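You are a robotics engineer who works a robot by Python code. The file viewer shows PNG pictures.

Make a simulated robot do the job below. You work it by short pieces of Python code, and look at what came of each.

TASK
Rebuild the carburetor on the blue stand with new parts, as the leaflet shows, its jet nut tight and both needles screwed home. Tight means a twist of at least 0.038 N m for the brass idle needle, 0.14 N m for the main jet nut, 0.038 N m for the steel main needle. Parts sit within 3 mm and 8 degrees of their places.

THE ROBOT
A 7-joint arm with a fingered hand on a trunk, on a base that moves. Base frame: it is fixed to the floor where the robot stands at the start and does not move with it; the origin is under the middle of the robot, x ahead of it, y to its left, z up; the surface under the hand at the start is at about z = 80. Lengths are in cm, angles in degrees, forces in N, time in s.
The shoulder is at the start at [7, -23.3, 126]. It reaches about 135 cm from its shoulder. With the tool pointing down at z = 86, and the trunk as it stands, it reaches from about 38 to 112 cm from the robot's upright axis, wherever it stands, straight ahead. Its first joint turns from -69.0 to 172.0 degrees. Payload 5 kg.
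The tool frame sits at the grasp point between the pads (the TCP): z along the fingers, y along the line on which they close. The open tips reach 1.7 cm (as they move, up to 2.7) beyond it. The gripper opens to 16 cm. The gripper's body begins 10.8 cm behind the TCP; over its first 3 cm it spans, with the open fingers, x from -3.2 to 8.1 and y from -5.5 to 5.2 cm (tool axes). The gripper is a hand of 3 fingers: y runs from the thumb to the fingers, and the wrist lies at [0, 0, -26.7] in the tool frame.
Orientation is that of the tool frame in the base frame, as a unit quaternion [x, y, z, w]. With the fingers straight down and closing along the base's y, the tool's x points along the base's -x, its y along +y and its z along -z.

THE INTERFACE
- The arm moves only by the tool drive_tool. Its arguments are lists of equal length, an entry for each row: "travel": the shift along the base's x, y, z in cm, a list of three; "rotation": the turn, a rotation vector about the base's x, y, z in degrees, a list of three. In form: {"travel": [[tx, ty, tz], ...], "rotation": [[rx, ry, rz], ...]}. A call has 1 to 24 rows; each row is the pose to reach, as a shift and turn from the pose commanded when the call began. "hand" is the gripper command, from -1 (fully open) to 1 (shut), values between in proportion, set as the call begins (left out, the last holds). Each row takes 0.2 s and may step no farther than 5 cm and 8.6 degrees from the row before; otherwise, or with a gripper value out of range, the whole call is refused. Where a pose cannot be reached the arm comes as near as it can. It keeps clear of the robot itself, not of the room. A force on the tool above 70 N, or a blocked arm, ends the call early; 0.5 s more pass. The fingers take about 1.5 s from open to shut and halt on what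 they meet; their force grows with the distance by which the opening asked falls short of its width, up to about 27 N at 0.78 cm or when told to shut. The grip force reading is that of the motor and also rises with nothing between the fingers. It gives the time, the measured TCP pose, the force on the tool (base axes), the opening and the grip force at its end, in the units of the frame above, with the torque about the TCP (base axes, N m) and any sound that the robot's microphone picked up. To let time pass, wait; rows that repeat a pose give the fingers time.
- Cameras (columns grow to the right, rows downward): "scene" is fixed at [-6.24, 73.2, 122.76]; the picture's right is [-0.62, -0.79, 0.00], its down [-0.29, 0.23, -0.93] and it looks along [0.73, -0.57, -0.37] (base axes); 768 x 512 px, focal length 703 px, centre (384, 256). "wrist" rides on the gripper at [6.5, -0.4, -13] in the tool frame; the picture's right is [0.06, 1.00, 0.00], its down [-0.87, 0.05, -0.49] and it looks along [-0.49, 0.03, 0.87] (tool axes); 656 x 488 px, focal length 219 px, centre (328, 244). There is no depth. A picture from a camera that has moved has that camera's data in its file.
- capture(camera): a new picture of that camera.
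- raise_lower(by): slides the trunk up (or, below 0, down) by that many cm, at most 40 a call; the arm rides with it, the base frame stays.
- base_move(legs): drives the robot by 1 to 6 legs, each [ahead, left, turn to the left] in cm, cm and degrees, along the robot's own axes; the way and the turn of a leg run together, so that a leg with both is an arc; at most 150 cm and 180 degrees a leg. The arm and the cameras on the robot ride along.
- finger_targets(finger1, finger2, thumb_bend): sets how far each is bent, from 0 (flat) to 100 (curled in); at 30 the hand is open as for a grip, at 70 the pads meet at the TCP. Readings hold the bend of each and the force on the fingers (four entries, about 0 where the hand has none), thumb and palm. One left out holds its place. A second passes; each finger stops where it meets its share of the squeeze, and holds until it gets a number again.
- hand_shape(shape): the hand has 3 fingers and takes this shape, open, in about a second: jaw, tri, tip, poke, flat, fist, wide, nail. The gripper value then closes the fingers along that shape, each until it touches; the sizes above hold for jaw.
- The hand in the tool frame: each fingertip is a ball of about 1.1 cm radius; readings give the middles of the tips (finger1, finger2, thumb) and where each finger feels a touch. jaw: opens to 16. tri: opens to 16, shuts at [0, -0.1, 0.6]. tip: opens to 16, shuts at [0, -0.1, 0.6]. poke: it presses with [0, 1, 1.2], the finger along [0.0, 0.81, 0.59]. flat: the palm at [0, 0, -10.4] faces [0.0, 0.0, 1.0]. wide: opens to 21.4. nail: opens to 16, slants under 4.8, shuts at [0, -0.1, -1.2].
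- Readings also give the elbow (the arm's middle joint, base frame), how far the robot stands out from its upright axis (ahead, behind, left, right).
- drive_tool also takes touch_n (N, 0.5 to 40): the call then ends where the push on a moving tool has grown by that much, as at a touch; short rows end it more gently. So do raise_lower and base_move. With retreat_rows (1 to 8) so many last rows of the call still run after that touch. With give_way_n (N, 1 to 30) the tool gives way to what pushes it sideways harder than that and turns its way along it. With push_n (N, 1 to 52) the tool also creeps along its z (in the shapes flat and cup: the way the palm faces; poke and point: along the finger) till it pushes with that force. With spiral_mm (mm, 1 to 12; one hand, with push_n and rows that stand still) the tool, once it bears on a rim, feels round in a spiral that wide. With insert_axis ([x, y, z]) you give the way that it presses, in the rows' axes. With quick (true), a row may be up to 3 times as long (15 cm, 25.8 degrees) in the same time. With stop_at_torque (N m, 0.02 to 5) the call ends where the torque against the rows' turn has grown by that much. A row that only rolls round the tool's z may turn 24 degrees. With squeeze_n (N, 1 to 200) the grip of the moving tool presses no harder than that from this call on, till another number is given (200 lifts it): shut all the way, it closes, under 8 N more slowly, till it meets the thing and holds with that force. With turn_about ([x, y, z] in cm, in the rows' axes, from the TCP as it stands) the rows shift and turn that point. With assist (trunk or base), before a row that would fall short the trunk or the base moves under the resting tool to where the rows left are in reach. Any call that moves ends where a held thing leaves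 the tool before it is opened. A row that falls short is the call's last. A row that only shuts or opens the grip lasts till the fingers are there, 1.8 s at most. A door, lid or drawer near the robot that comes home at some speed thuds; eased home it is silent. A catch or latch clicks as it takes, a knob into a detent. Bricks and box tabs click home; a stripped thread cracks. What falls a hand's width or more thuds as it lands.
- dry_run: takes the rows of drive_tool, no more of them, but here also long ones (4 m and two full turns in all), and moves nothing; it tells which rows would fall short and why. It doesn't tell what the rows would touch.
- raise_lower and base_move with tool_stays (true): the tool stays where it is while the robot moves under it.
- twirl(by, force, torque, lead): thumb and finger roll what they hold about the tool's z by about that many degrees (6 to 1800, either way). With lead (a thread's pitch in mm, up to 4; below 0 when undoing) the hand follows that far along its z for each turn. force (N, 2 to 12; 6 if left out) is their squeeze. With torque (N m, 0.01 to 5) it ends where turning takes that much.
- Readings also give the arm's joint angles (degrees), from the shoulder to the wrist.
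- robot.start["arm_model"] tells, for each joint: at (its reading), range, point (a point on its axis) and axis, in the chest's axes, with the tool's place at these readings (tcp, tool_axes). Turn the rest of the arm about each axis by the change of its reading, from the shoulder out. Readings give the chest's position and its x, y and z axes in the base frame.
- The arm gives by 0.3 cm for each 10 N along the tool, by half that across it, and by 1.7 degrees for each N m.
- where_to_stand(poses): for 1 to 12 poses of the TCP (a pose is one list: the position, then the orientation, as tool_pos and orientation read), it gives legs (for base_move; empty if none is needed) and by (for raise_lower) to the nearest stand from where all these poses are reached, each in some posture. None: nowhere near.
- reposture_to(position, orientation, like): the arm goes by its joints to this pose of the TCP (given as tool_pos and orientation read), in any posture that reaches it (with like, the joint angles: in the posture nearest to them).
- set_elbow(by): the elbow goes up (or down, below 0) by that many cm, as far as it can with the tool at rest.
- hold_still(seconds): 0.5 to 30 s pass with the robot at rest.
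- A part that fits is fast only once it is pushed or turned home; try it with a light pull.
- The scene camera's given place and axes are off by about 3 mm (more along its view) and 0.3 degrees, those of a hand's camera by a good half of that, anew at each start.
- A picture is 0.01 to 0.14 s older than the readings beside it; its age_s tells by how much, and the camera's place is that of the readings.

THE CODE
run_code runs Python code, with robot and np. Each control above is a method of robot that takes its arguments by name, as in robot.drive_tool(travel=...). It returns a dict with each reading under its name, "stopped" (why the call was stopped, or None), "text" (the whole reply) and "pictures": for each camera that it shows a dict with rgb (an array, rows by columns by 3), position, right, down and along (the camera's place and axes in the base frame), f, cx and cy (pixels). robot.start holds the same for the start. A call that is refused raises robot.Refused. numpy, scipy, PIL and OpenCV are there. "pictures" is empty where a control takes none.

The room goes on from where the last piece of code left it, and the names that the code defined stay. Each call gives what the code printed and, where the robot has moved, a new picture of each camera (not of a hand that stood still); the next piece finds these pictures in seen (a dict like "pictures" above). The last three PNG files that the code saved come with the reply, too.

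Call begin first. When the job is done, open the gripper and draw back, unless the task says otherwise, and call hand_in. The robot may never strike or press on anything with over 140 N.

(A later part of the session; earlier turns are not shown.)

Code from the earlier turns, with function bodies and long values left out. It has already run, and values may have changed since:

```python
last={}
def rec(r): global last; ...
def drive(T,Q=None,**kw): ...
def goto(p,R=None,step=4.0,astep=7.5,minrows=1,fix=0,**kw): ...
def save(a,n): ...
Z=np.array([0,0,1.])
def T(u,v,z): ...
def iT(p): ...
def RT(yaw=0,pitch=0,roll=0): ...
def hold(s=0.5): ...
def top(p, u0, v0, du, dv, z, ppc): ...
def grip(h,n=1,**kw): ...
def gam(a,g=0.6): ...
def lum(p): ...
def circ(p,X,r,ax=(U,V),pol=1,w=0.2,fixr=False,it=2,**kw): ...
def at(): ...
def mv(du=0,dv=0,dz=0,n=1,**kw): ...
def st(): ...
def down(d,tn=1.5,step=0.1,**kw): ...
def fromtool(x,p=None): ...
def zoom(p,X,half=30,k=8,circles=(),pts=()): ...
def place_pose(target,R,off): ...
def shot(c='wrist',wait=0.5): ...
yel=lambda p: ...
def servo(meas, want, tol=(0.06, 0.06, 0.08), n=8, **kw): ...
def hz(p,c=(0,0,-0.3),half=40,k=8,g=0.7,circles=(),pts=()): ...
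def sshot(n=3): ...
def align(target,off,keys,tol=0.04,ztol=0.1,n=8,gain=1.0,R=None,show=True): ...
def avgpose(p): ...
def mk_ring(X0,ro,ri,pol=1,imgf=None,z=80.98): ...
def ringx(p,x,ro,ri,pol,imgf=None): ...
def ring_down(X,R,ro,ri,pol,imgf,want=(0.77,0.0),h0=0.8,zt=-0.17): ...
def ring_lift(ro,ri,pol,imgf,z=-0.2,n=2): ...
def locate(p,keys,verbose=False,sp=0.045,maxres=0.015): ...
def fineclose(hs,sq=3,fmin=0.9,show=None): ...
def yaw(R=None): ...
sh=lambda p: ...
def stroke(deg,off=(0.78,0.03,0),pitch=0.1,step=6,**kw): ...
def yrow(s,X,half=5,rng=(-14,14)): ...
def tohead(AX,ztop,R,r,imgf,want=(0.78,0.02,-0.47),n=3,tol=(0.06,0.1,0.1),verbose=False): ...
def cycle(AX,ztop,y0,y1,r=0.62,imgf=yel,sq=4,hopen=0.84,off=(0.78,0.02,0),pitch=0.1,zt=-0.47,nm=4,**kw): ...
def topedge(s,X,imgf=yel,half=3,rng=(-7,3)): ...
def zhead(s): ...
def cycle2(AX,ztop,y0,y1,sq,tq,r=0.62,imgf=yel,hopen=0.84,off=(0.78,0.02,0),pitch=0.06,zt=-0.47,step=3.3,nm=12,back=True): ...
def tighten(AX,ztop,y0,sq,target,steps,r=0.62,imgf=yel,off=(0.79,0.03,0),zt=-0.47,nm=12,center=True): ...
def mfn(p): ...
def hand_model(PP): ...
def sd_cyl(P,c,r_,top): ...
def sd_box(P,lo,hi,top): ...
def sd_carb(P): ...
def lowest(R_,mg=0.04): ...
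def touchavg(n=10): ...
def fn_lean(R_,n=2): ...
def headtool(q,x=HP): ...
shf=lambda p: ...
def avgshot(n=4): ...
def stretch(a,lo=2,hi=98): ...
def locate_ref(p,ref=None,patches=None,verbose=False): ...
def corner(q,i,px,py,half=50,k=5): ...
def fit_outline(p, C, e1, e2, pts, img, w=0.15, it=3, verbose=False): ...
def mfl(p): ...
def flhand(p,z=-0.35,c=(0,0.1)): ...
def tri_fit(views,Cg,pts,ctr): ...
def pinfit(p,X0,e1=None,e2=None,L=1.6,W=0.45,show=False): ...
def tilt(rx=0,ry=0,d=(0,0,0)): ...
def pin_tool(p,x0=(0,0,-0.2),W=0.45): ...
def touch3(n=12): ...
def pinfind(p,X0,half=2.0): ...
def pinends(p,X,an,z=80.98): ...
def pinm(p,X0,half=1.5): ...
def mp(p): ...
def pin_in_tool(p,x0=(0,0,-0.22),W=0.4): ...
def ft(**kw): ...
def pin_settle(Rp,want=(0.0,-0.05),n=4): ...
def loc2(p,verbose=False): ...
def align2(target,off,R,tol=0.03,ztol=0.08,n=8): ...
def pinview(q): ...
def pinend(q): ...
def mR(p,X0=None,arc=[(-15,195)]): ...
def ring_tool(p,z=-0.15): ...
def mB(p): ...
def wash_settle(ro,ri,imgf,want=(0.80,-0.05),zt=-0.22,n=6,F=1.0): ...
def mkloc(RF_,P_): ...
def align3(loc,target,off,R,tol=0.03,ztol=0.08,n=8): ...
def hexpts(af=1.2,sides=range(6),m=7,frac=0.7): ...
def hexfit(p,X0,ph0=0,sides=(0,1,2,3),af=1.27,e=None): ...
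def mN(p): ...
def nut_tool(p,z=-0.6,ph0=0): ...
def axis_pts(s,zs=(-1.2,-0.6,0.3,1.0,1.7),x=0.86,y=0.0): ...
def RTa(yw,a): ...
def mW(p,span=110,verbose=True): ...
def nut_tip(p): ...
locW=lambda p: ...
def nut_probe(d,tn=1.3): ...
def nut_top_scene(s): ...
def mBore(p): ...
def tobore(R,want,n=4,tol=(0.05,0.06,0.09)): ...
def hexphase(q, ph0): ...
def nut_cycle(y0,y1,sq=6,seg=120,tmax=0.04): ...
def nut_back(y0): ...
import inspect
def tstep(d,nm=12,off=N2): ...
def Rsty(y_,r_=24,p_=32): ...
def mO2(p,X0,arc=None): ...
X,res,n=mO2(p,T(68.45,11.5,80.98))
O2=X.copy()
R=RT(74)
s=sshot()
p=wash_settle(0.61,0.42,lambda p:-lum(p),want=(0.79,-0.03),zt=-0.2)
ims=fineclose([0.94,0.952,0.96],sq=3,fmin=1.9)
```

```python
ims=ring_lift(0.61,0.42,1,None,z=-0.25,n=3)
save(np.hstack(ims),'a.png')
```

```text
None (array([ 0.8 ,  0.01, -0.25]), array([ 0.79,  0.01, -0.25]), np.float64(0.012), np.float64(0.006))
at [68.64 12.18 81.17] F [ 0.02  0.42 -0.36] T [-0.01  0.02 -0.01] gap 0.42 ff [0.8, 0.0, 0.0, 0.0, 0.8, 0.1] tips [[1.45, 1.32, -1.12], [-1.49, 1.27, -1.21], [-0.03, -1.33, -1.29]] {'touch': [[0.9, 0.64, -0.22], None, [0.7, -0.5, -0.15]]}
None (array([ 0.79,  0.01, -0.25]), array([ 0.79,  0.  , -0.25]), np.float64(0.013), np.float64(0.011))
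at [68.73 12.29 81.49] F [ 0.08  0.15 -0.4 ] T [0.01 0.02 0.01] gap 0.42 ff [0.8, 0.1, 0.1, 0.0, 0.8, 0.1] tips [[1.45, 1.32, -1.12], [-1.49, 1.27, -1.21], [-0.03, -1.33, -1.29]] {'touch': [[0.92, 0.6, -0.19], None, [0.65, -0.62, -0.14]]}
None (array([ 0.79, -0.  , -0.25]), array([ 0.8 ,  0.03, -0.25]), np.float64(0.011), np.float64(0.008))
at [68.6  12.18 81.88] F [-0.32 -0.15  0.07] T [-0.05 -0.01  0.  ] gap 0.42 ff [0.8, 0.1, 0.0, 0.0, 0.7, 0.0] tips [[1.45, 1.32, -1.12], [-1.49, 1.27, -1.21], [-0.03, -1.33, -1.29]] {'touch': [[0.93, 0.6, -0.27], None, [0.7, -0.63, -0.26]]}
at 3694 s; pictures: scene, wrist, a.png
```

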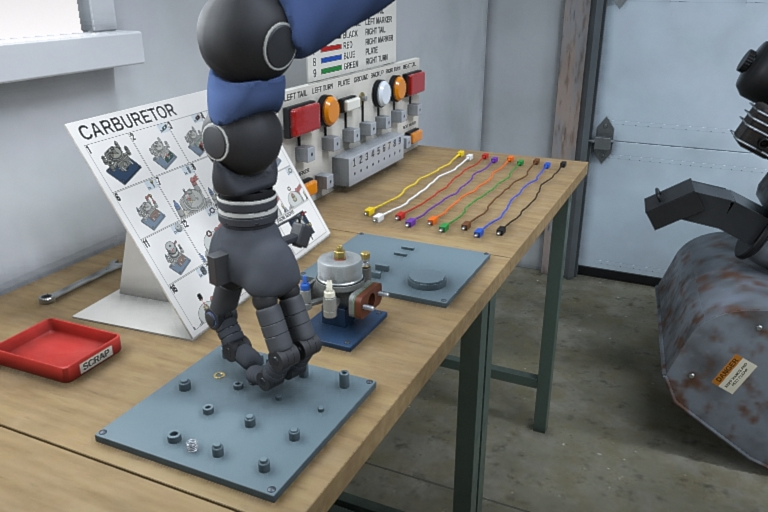

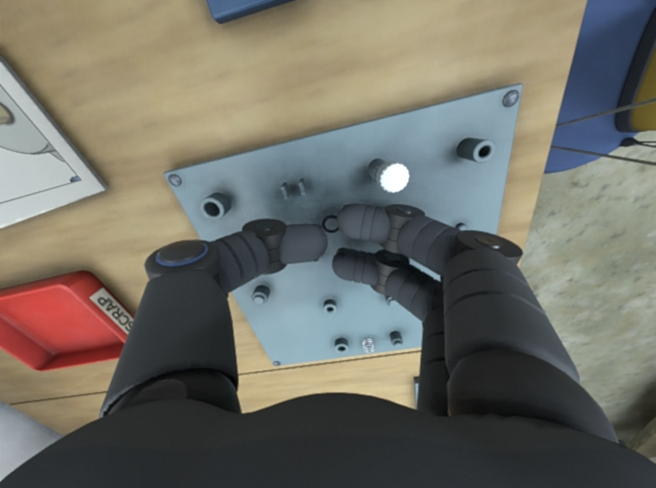

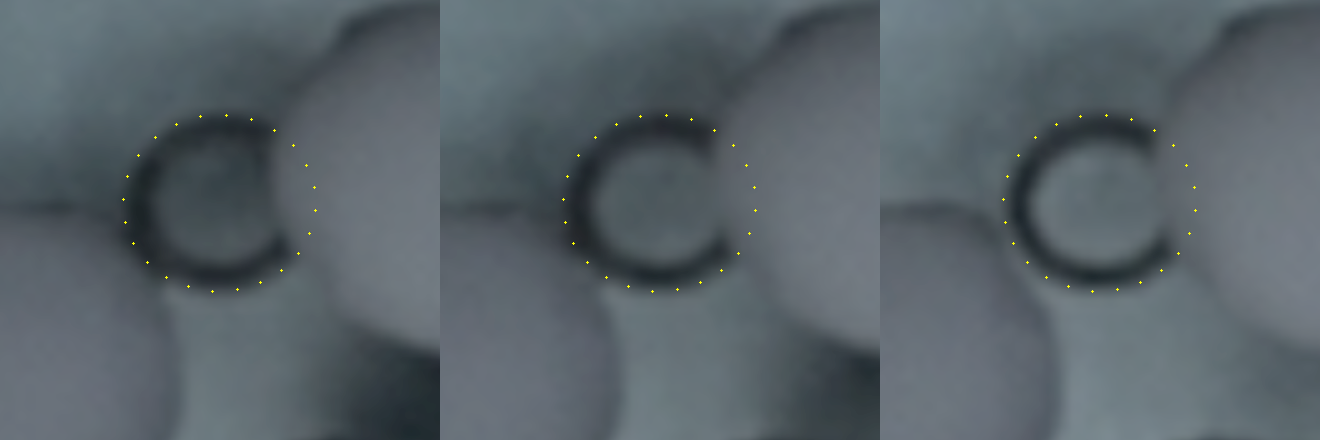

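```python
grip(1.0,n=3,squeeze_n=2.5);hold(1.0);st()
p=shot();print(ringx(p,(0.79,0,-0.22),0.61,0.42,1));ims=[hz(p,(0.8,0,-0.5),22,10,circles=[((0.79,0,-0.22),0.61)])]
if last['finger forces'][0]>0.5:
    r=drive([Z*0.4*(i+1) for i in range(10)]);st()
    p=shot();print(ringx(p,(0.79,0,-0.22),0.61,0.42,1));ims.append(hz(p,(0.8,0,-0.5),22,10,circles=[((0.79,0,-0.22),0.61)]))
save(np.hstack(ims),'a.png')
```

```text
at [68.6  12.18 81.88] F [-0.12 -0.08 -0.08] T [-0.03 -0.01  0.01] gap 0.4 ff [1.5, 0.0, 0.1, 0.1, 1.5, 0.1] tips [[1.45, 1.32, -1.12], [-1.39, 1.08, -1.2], [0.0, -1.42, -1.38]] {'touch': [[0.86, 0.57, -0.24], None, [0.78, -0.6, -0.19]]}
(array([ 0.76,  0.  , -0.22]), array([ 0.78,  0.03, -0.22]), np.float64(0.01), np.float64(0.006))
at [68.76 12.23 85.93] F [-0.62  0.76  0.2 ] T [-0.01 -0.    0.  ] gap 0.4 ff [1.6, 0.0, 0.0, 0.0, 1.4, 0.0] tips [[1.45, 1.32, -1.12], [-1.39, 1.08, -1.2], [0.0, -1.42, -1.38]] {'touch': [[0.94, 0.53, -0.25], None, [0.63, -0.61, -0.2]]}
(array([ 0.76, -0.  , -0.22]), array([ 0.77,  0.04, -0.22]), np.float64(0.011), np.float64(0.012))
at 3699 s; pictures: scene, wrist, a.png
```

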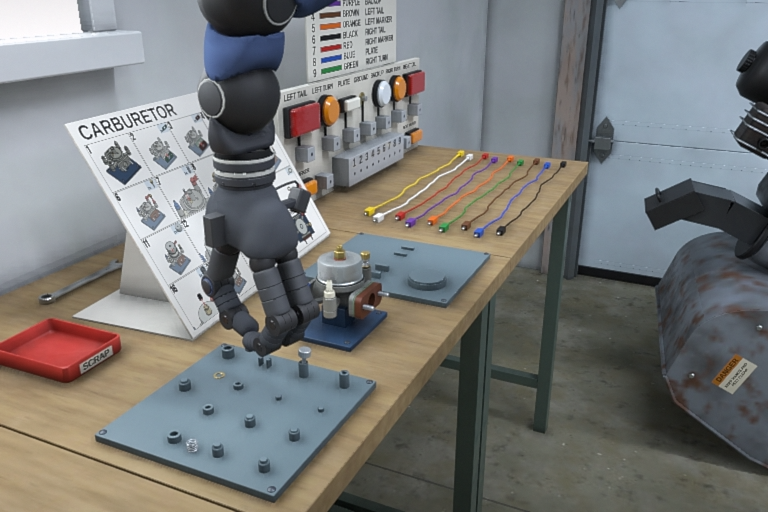

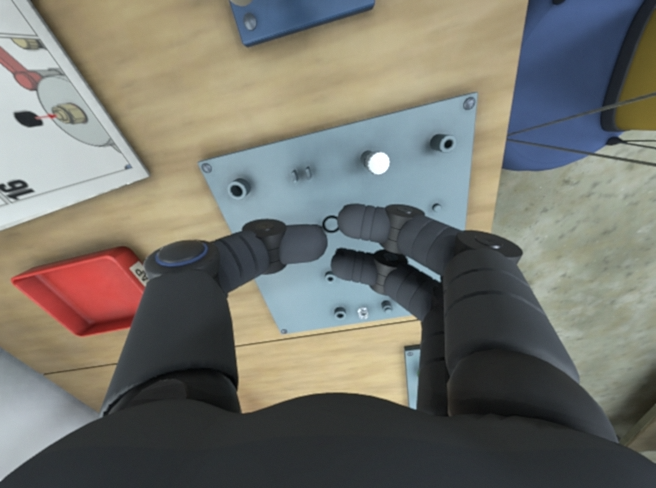

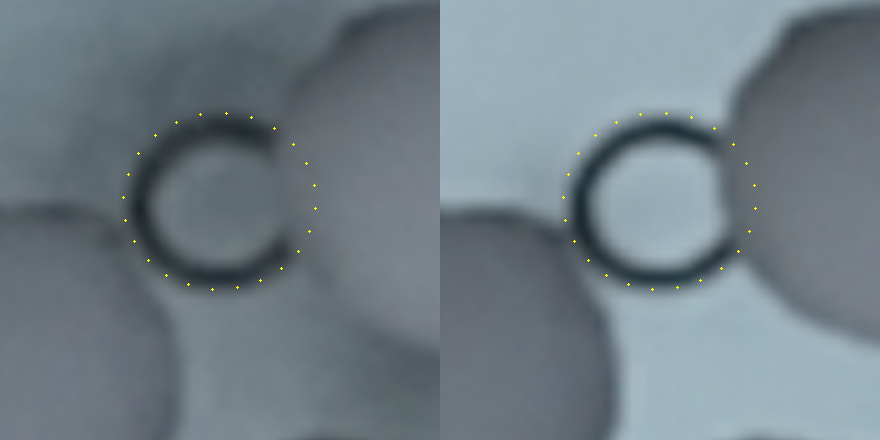

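```python
OO=np.array([0.77,0.015,-0.22]);SP=T(67.665,-4.885,91.67)
R=RT(74)
goto(T(*at()[:2],94.2),R,step=1.0)
goto(place_pose(SP+Z*2.7,R,OO),R,step=1.2,astep=3)
goto(place_pose(SP+Z*1.6,R,OO),R,step=0.4,touch_n=1.5);st()
p=avgpose(avgshot(3));print(ringx(p,OO,0.61,0.42,1))
q=locate(p,['ihead','wtop'],verbose=True)
for qq in (p,q):
    X,r,res,n=circ(qq,SP,0.25,pol=1,w=0.18,it=3,fixr=True);print(iT(X).round(3),res,n)
save(hz(p,(0.8,0,0.5),26,14,circles=[(OO,0.61)]),'a.png')
```

```text
at [67.84 -4.35 93.01] F [-1.07 -0.13 -0.1 ] T [-0.   -0.01  0.  ] gap 0.4 ff [1.5, 0.0, 0.1, 0.1, 1.5, 0.0] tips [[1.45, 1.32, -1.12], [-1.39, 1.08, -1.2], [0.0, -1.42, -1.38]] {'touch': [[0.92, 0.52, -0.19], None, [0.72, -0.62, -0.21]]}
(array([ 0.75, -0.01, -0.22]), array([ 0.79,  0.04, -0.22]), np.float64(0.022), np.float64(0.011))
    ihead [-0.0, -0.029, 0.0] 0.624 0.01 48
    wtop [0.026, -0.049, 0.0] 0.129 0.006 43
[67.64 -5.   91.67] 0.011548554761990432 48
[67.63 -4.97 91.67] 0.009795311779547095 48
at 3706 s; pictures: scene, wrist, a.png
```

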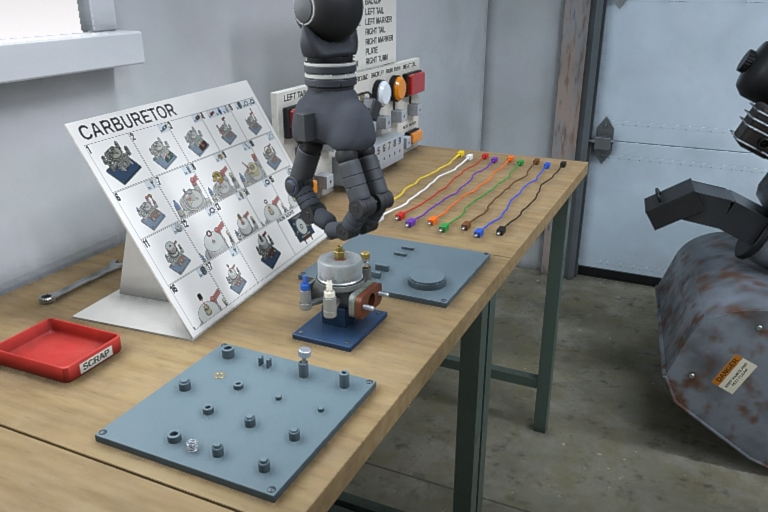

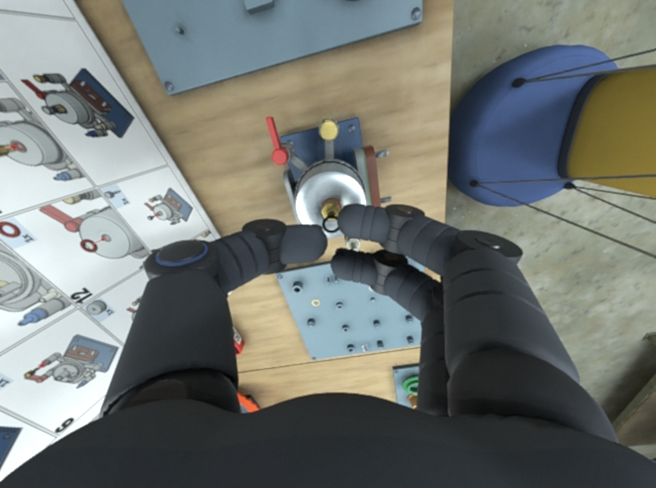

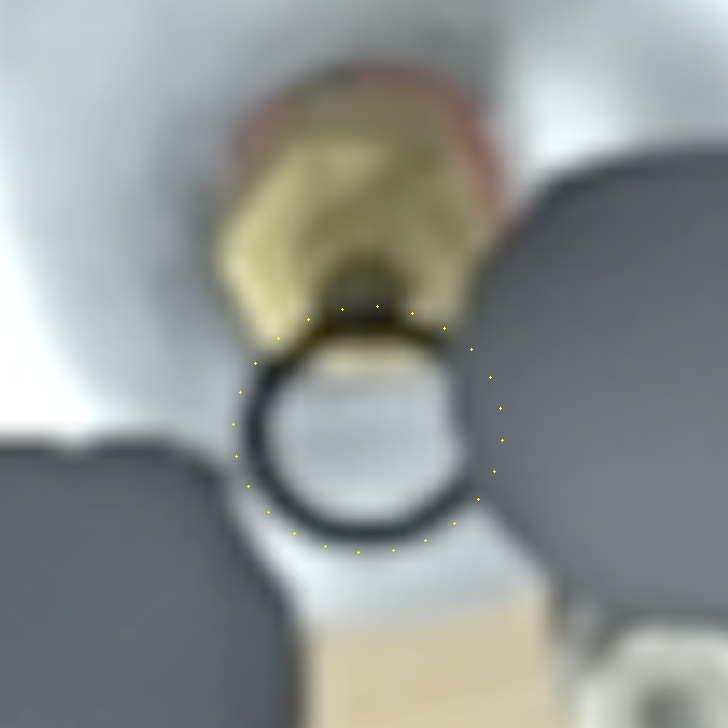

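```python
SP=T(67.645,-4.93,91.67)
q,d=align(SP+Z*0.45,OO,['ihead','wtop'],tol=0.04,ztol=0.08,n=6,R=R)
def relbore(verbose=True,ro=0.61,ri=0.42,pol=1,imgf=None,off=None):
    off=OO if off is None else off
    q=locate(avgshot(2),['ihead','wtop'])
    X,r,res,n=circ(q,SP,0.25,pol=1,w=0.13,it=3,fixr=True)
    x=ringx(q,off,ro,ri,pol,imgf)
    d=iT(X-fromtool(off,q))
    if verbose: print('bore',iT(X).round(3),round(res,3),'ring',x[0].round(3),x[1].round(3),'bore-ring',d.round(3),q['nlm'])
    return q,d
q,d=relbore()
s=sshot()
save(np.hstack([hz(q,(0.8,0,0),22,14,circles=[(OO,0.61)]),gam(zoom(s,SP,22,14),0.7)]),'a.png')
```

```text
err [0.069, 0.113, -1.349] 2
  err [0.017, 0.049, 0.159] 2
  err [0.003, -0.028, 0.088] 2
  err [-0.045, -0.032, -0.116] 2
  err [0.036, -0.019, -0.086] 1
  err [-0.068, 0.047, 0.029] 2
bore [67.66 -4.91 91.67] 0.01 ring [ 0.75 -0.01 -0.22] [ 0.79  0.03 -0.22] bore-ring [-0.    0.06 -0.37] 1
at 3713 s; pictures: scene, wrist, a.png
```

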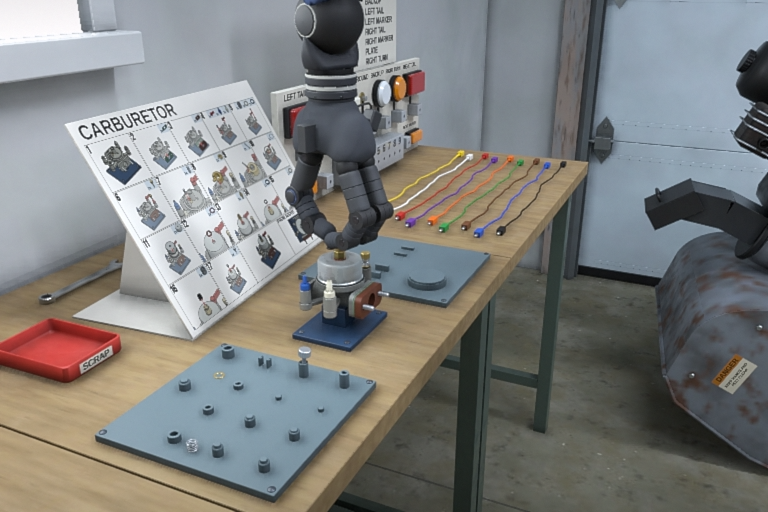

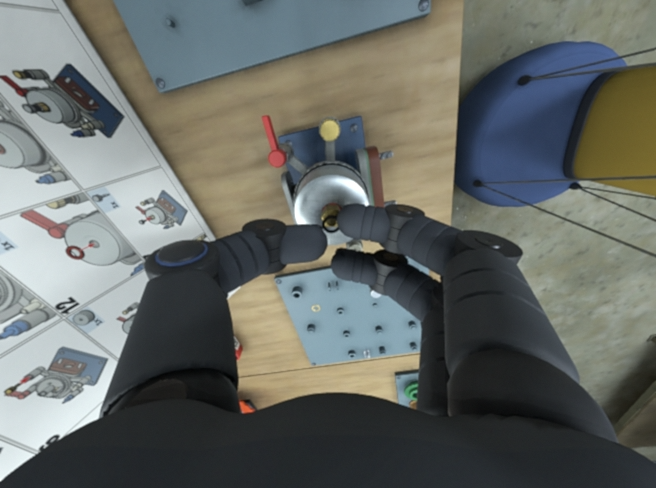

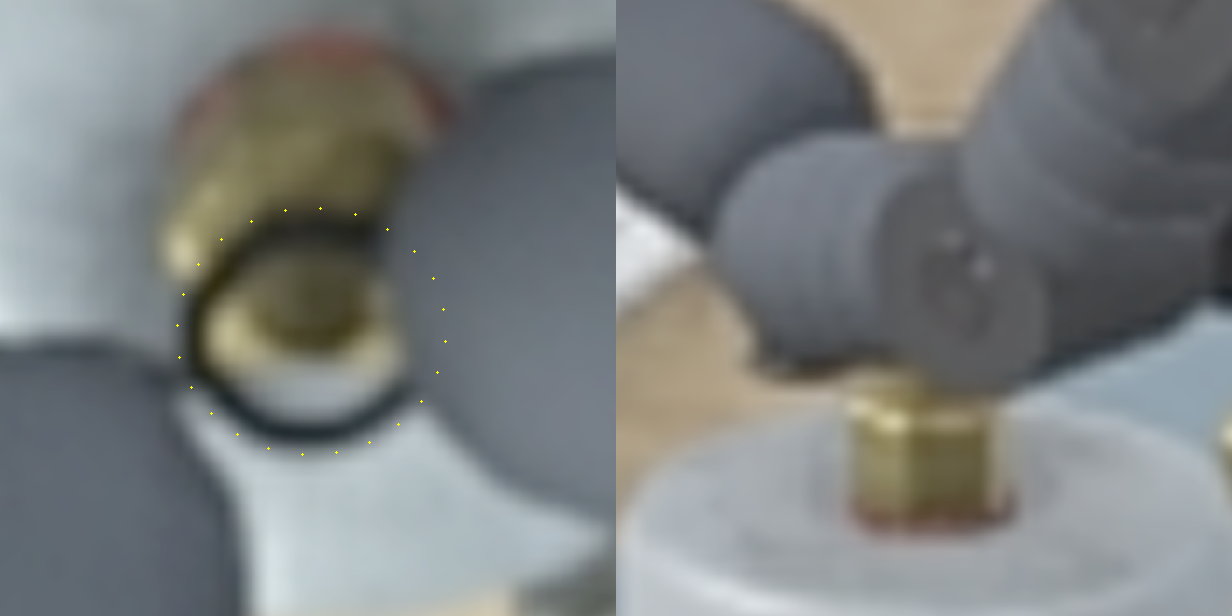

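```python
OO=np.array([0.77,0.0,-0.22])
r=down(0.3,tn=0.8,step=0.05);q,d=relbore();st();ims=[hz(q,(0.8,0,0),22,12,circles=[(OO,0.61)])]
if not r['stopped'] and np.hypot(d[0],d[1])<0.08:
    r=down(0.8,tn=0.8,step=0.04);hold(0.5);print(r['stopped']);st();q,d=relbore();print(iT(fromtool(OO,q)));ims.append(hz(q,(0.8,0,0),22,12,circles=[(OO,0.61)]))
s=sshot();ims.append(gam(zoom(s,SP,22,12),0.7))
save(np.hstack(ims),'a.png')
```

```text
bore [67.62 -4.91 91.67] 0.013 ring [ 0.75 -0.01 -0.22] [ 0.78  0.03 -0.22] bore-ring [-0.05  0.   -0.09] 1
at [68.04 -4.16 91.59] F [ 0.11 -0.28 -0.21] T [ 0.01 -0.    0.02] gap 0.4 ff [1.6, 0.0, 0.0, 0.1, 1.5, 0.0] tips [[1.45, 1.32, -1.12], [-1.39, 1.08, -1.2], [0.0, -1.42, -1.38]] {'touch': [[0.87, 0.56, -0.22], None, [0.63, -0.57, -0.24]]}
stopped in row 9: the force on the tool changed by as much as was asked; the commanded pose now lies on the row's line, as far along as the tool got
at [67.94 -4.12 91.27] F [-0.57  0.01 -0.3 ] T [-0.02 -0.01 -0.01] gap 0.4 ff [1.9, 0.0, 0.0, 0.1, 1.4, 0.0] tips [[1.45, 1.32, -1.12], [-1.39, 1.08, -1.2], [0.0, -1.42, -1.38]] {'touch': [[0.93, 0.64, -0.23], None, [0.7, -0.47, -0.22]]}
bore [67.62 -5.01 91.67] 0.013 ring [ 0.73  0.01 -0.22] [ 0.75  0.03 -0.22] bore-ring [-0.08 -0.07  0.29] 2
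[67.7  -4.94 91.38]
at 3719 s; pictures: scene, wrist, a.png
```

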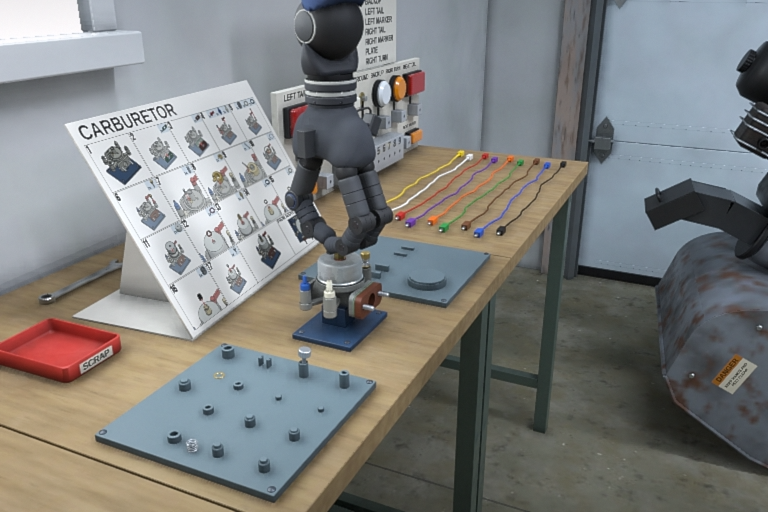

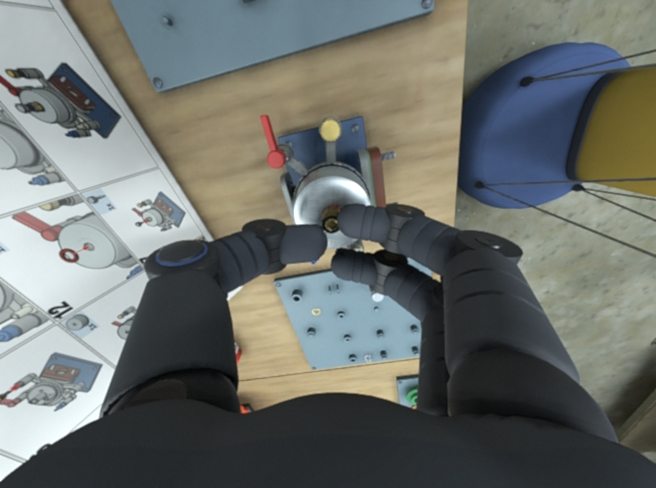

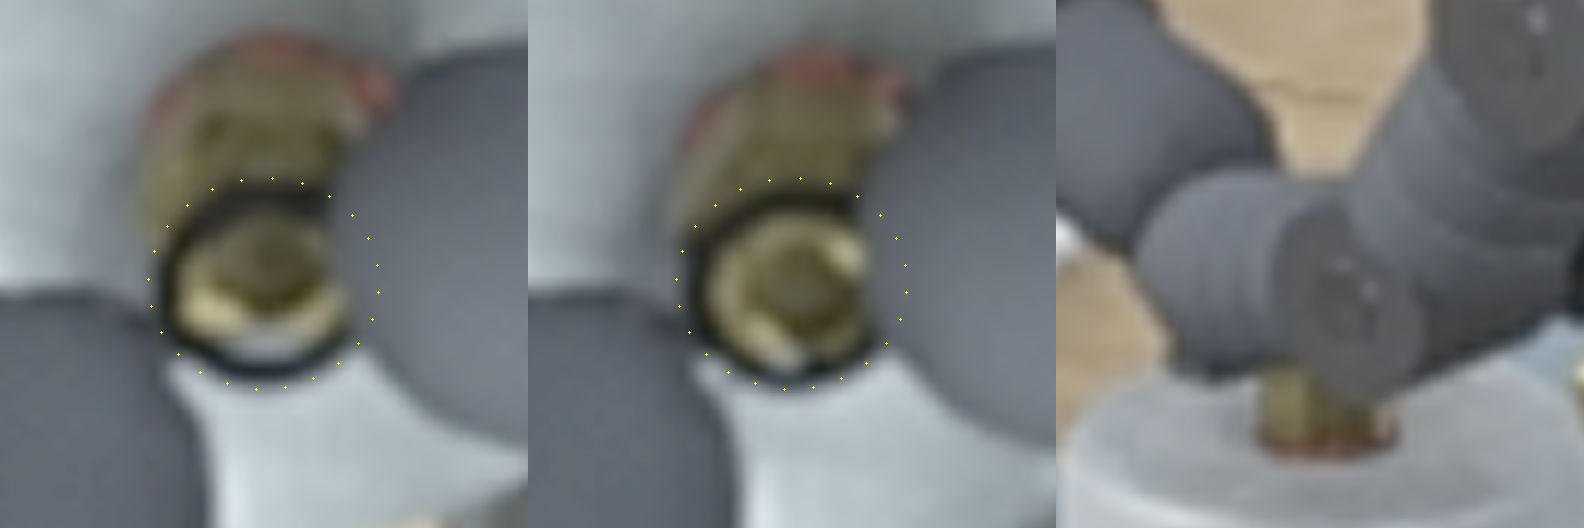

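```python
mv(-0.04,0.0,0);hold(0.5);st()
ims=[]
for k in range(3):
    r=down(0.5,tn=1.0,step=0.04);hold(0.6);print(r['stopped']);st();q,d=relbore();print(iT(fromtool(OO,q)));ims.append(hz(q,(0.8,0,0),22,12,circles=[(OO,0.61)]))
    if last['mean force'][2]>0.6: break
s=sshot();ims.append(gam(zoom(s,SP,22,12),0.7))
save(np.hstack(ims),'a.png')
```

```text
at [67.92 -4.16 91.23] F [0.12 0.86 0.43] T [-0.02  0.02 -0.01] gap 0.4 ff [1.6, 0.0, 0.1, 0.0, 1.3, 0.0] tips [[1.45, 1.32, -1.12], [-1.39, 1.08, -1.2], [0.0, -1.42, -1.38]] {'touch': [[0.83, 0.65, -0.23], None, [0.7, -0.42, -0.23]]}
stopped in row 8: the force on the tool changed by as much as was asked; the commanded pose now lies on the row's line, as far along as the tool got
at [67.99 -4.3  91.07] F [ 0.12 -0.27  0.32] T [0.   0.03 0.01] gap 0.38 ff [0.2, 0.1, 0.1, 0.0, 0.8, 0.0] tips [[1.54, 1.12, -1.22], [-1.39, 1.08, -1.2], [-0.02, -1.3, -1.38]] {'touch': [None, None, [0.59, -0.53, -0.29]]}
bore [67.62 -5.05 91.67] 0.017 ring [ 0.54  0.11 -0.22] [ 0.58  0.07 -0.22] bore-ring [-0.04 -0.07  0.75] 2
[67.67 -4.98 90.92]
stopped in row 5: the force on the tool changed by as much as was asked; the commanded pose now lies on the row's line, as far along as the tool got
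at [67.95 -4.32 91.03] F [0.13 0.03 0.57] T [ 0.02 -0.01  0.03] gap 0.0 ff [1.3, 0.0, 0.0, 0.1, 2.3, 0.1] tips [[1.49, 1.1, -1.12], [-1.53, 0.87, -1.23], [-0.07, -1.14, -1.2]] {'touch': [[0.94, 0.63, -0.32], None, [0.55, -0.39, -0.19]]}
bore [67.69 -4.93 91.67] 0.027 ring [ 0.66 -0.03 -0.22] [ 0.67 -0.01 -0.22] bore-ring [0.11 0.01 0.57] 2
[67.58 -4.95 91.1 ]
stopped in row 4: the force on the tool changed by as much as was asked; the commanded pose now lies on the row's line, as far along as the tool got
at [67.85 -4.08 90.91] F [-0.48 -2.34 -0.49] T [ 0.02  0.01 -0.02] gap 0.0 ff [4.6, 0.0, 0.0, 0.1, 3.7, 0.0] tips [[1.49, 1.05, -1.11], [-1.56, 0.68, -1.19], [-0.08, -1.22, -1.28]] {'touch': [[0.96, 0.45, -0.23], None, [0.59, -0.51, -0.15]]}
bore [67.7  -4.77 91.67] 0.012 ring [ 0.67  0.03 -0.22] [ 0.69  0.03 -0.22] bore-ring [0.08 0.18 0.54] 1
[67.63 -4.95 91.13]
at 3729 s; pictures: scene, wrist
```

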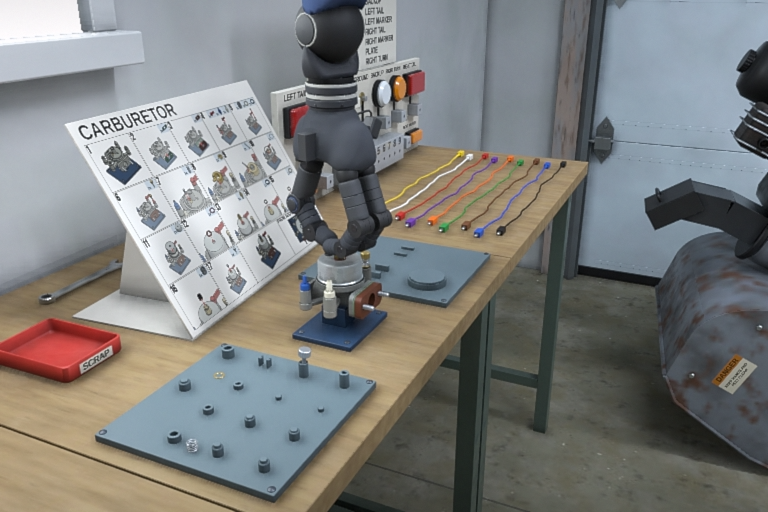

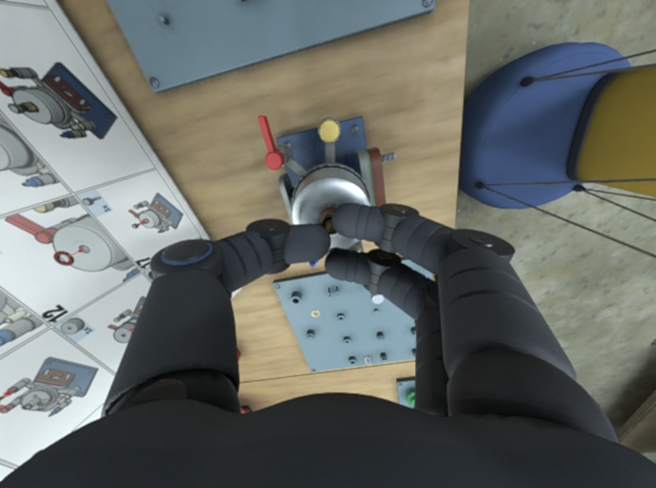

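```python
save(np.vstack([np.hstack(ims[:2]),np.hstack(ims[2:4])]),'a.png')
```

```text
at 3729 s; pictures: a.png
```

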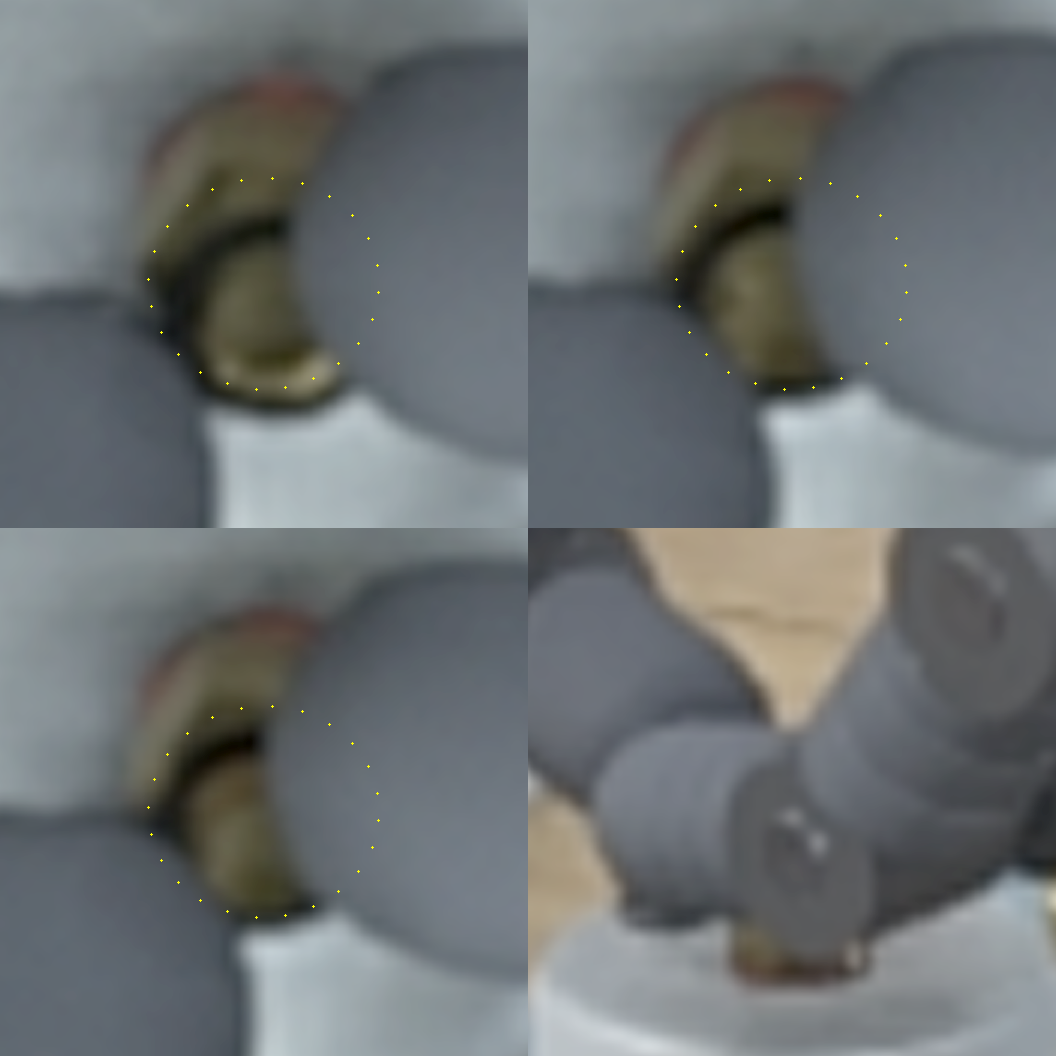

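```python
grip(0.85,n=3);hold(0.5);st()
mv(0,0,1.0,n=4);q=locate(avgshot(3),['ihead','wtop']);a=gam(zoom(q,SP-Z*0.5,22,14),0.7)
mv(0,0,3.0,n=3);s=sshot();b=gam(zoom(s,SP-Z*0.6,16,19.25) if False else zoom(s,SP-Z*0.6,14,22),0.8)
save(np.hstack([a,b]),'a.png')
```

```text
at [67.87 -4.03 90.93] F [-0.17 -0.16 -0.48] T [-0.01 -0.03  0.02] gap 1.13 ff [0.0, 0.1, 0.0, 0.1, 0.0, 0.0] tips [[1.5, 1.69, -1.21], [-1.51, 1.57, -1.07], [0.01, -1.82, -1.3]]
at 3734 s; pictures: scene, wrist, a.png
```

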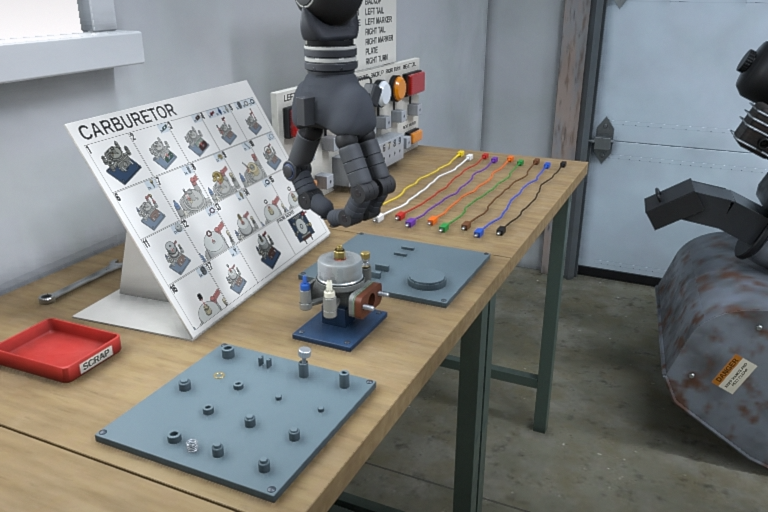

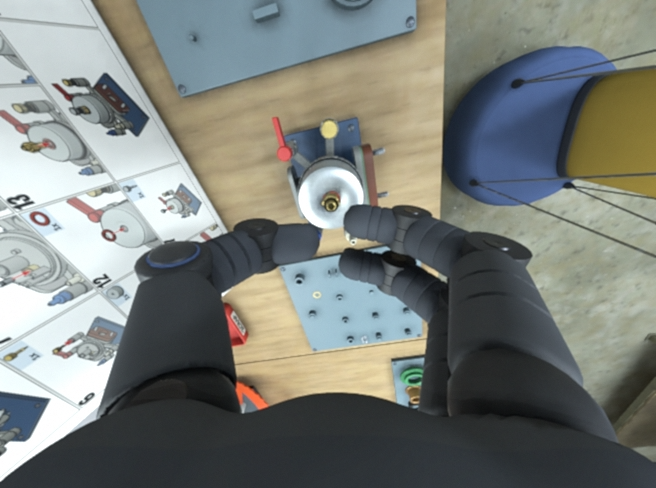

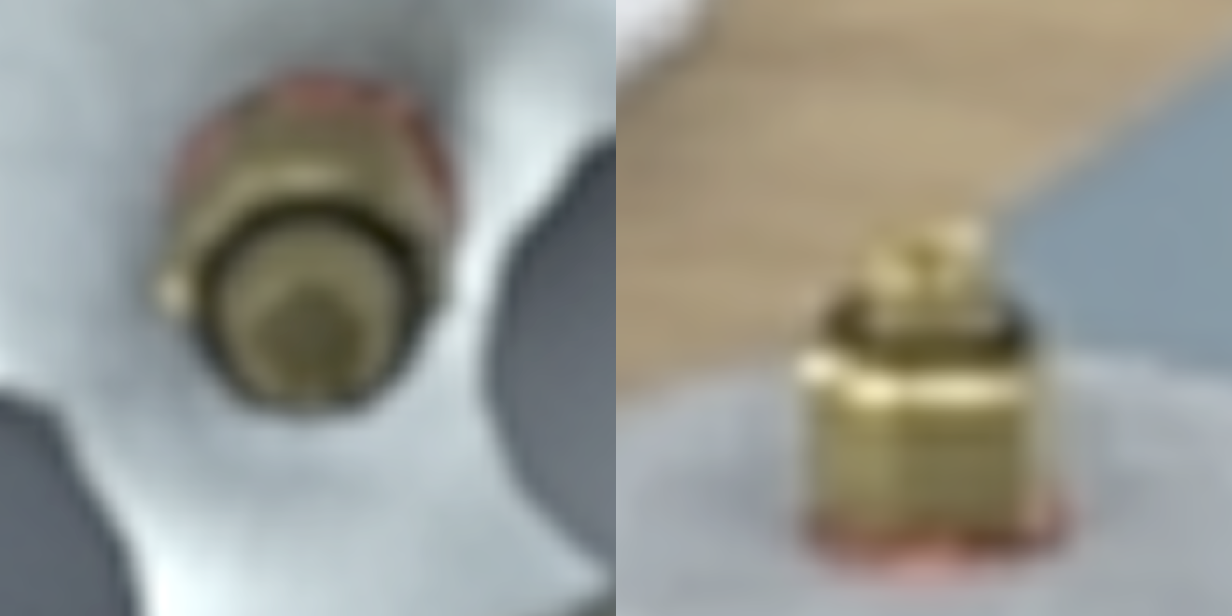

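```python
W2=T(73.74,12.96,80.98)
goto(T(70,10,95),RT(10),step=3,astep=7)
R=RT(-73)
goto(place_pose(W2+Z*9,R,(0.8,0,0)),R,step=3,astep=7)
grip(0.82,n=2,squeeze_n=3)
goto(place_pose(W2+Z*3.5,R,(0.8,0,0)),R,step=1.5,fix=1);st()
p=avgpose(avgshot(2));X=mk_ring(W2,0.63,0.42,-1,yel)(p);W2=X.copy()
goto(place_pose(W2+Z*1.6,R,(0.8,0,0)),R,step=0.5,touch_n=1.5);st()
p=shot()
save(hz(p,(0,0,0.5),90,5),'a.png')
```

```text
at [73.9  12.02 84.56] F [-0.05 -0.54 -0.9 ] T [ 0.01 -0.02  0.  ] gap 1.3 ff [0.0, 0.0, 0.1, 0.0, 0.0, 0.0] tips [[1.53, 1.8, -1.25], [-1.43, 1.73, -1.12], [0.03, -1.97, -1.36]] 
   ring [73.68 12.96 80.98] 0.648 0.001 [-0.01  0.01  0.  ] 0.387 0.0
at [74.05 12.17 82.54] F [0.18 0.58 0.3 ] T [ 0.01  0.02 -0.02] gap 1.3 ff [0.0, 0.0, 0.0, 0.1, 0.0, 0.0] tips [[1.53, 1.8, -1.25], [-1.43, 1.73, -1.12], [0.03, -1.97, -1.36]]
at 3744 s; pictures: scene, wrist, a.png
```

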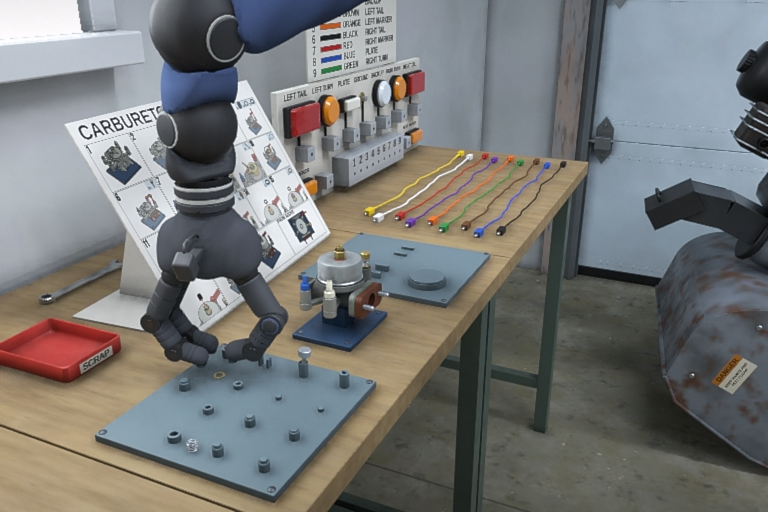

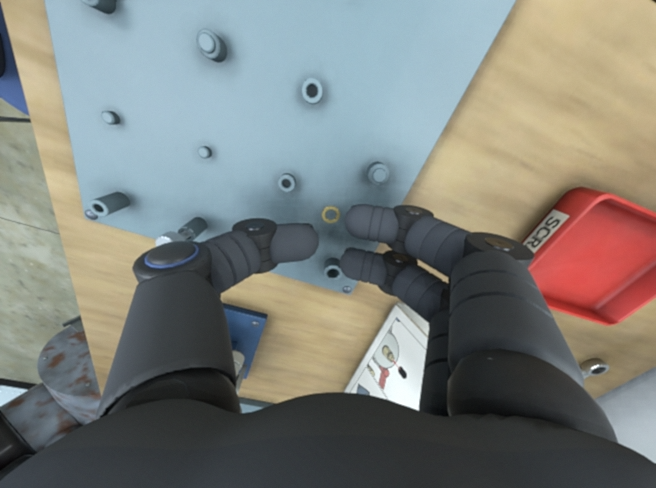

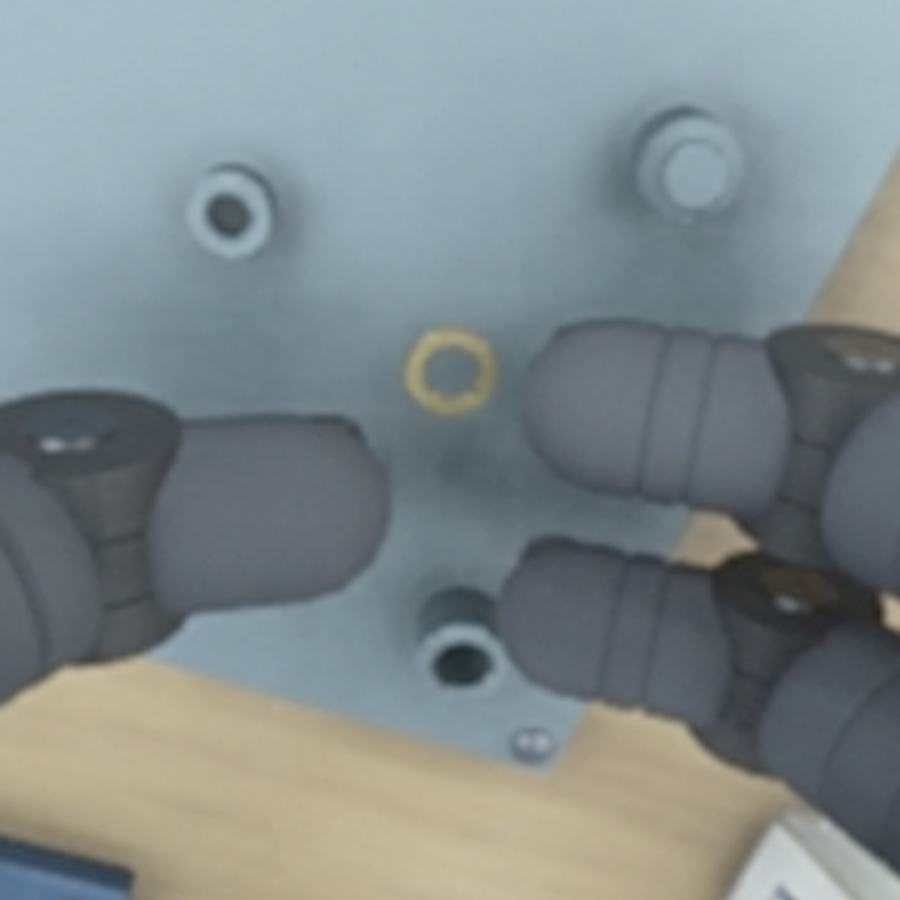

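```python
p=ring_down(W2,R,0.63,0.42,-1,yel,want=(0.80,-0.03),h0=0.86,zt=-0.2)
grip(0.9,n=2,squeeze_n=3)
p=wash_settle(0.63,0.42,yel,want=(0.80,-0.03),zt=-0.22)
ims=fineclose([0.924,0.94,0.948,0.956],sq=3,fmin=1.5)
print(ringx(shot(),(0.79,0,-0.2),0.63,0.42,-1,yel))
save(np.hstack(ims),'a.png')
```

```text
ring [73.74 13.03 80.98] 0.64 0.001 [-0.  0.  0.] 0.394 0.005
  err [ 0.18 -0.08 -0.28]
   ring [73.79 12.97 80.98] 0.637 0.001 [0.01 0.01 0.  ] 0.397 0.006
  err [-0.03  0.01  0.13]
   ring [73.79 13.03 80.98] 0.635 0.0 [0.   0.01 0.  ] 0.392 0.006
  err [-0.02 -0.03 -0.04]
down (array([ 0.82, -0.  , -0.2 ]), array([ 0.81, -0.01, -0.2 ]), np.float64(0.011), np.float64(0.006))
at [74.01 12.28 80.74] F [0.12 0.42 1.31] T [-0.   -0.04 -0.01] gap 1.12 ff [0.3, 0.4, 0.1, 0.1, 0.4, 0.0] tips [[1.48, 1.62, -1.19], [-1.57, 1.63, -1.25], [0.03, -1.81, -1.28]] {'touch': [[1.47, 1.65, -0.07], None, [0.05, -1.7, -0.08]]}
down [ 0.86  0.   -0.22] at [73.98 12.24 80.74] F [ 0.29 -0.22  1.24] T [ 0.04  0.   -0.01] gap 0.79 ff [0.8, 0.0, 0.0, 0.0, 0.5, 0.0] tips [[1.47, 1.49, -1.18], [-1.52, 1.47, -1.15], [-0.01, -1.59, -1.25]] {'touch': [[1.45, 1.41, -0.18], None, [-0.08, -1.57, -0.05]]}
down [ 0.86 -0.02 -0.22] at [74.04 12.14 80.73] F [0.4  0.81 1.58] T [0.01 0.02 0.02] gap 0.81 ff [0.3, 0.1, 0.0, 0.1, 0.8, 0.0] tips [[1.48, 1.37, -1.17], [-1.52, 1.47, -1.15], [-0.01, -1.59, -1.25]] {'touch': [None, None, [0.0, -1.53, -0.05]]}
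down [ 0.75 -0.05 -0.22] at [74.16 12.24 80.81] F [0.1  0.39 1.46] T [-0.02  0.01 -0.03] gap 0.83 ff [0.2, 0.1, 0.0, 0.0, 1.0, 0.1] tips [[1.54, 1.52, -1.23], [-1.52, 1.47, -1.15], [-0.01, -1.59, -1.25]] {'touch': [None, None, [-0.04, -1.59, -0.09]]}
down [ 0.81  0.   -0.22] at [73.95 12.16 80.87] F [0.31 0.53 1.67] T [-0.    0.01  0.03] gap 0.84 ff [0.3, 0.0, 0.0, 0.0, 1.0, 0.1] tips [[1.54, 1.52, -1.23], [-1.52, 1.47, -1.15], [-0.01, -1.59, -1.25]] {'touch': [None, None, [-0.04, -1.64, -0.04]]}
0.924 at [73.96 12.15 80.86] F [0.09 0.03 1.3 ] T [ 0.02 -0.01 -0.02] gap 0.62 ff [0.0, 0.5, 0.1, 0.0, 0.9, 0.0] tips [[1.51, 1.29, -1.15], [-1.49, 1.31, -1.17], [0.0, -1.51, -1.31]] {'touch': [None, [-1.49, 1.34, -0.12], [-0.03, -1.5, -0.15]]}
0.94 at [73.95 12.15 80.86] F [-0.28 -0.11  1.02] T [-0.   -0.01  0.01] gap 0.55 ff [0.2, 0.3, 0.1, 0.1, 0.9, 0.0] tips [[1.51, 1.29, -1.15], [-1.49, 1.31, -1.17], [0.01, -1.44, -1.35]] {'touch': [[1.09, 0.8, -0.2], None, [0.26, -1.23, -0.31]]}
0.948 at [73.97 12.15 80.86] F [ 0.08 -0.21  2.38] T [ 0.   -0.01 -0.02] gap 0.55 ff [1.1, 0.2, 0.0, 0.0, 0.7, 0.0] tips [[1.49, 1.2, -1.19], [-1.49, 1.31, -1.17], [-0.03, -1.52, -1.34]] {'touch': [[1.32, 1.01, -0.14], None, [0.38, -1.01, -0.16]]}
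0.956 at [73.96 12.16 80.87] F [ 0.24 -0.55  1.47] T [ 0.04  0.   -0.04] gap 0.45 ff [3.4, 0.0, 0.0, 0.0, 1.9, 0.1] tips [[1.5, 1.29, -1.2], [-1.52, 1.15, -1.2], [0.0, -1.51, -1.45]] {'touch': [[1.18, 0.83, -0.25], None, [0.67, -0.61, -0.18]]}
(array([ 0.81, -0.03, -0.2 ]), array([ 0.79, -0.08, -0.2 ]), np.float64(0.014), np.float64(0.016))
at 3774 s; pictures: scene, wrist, a.png
```

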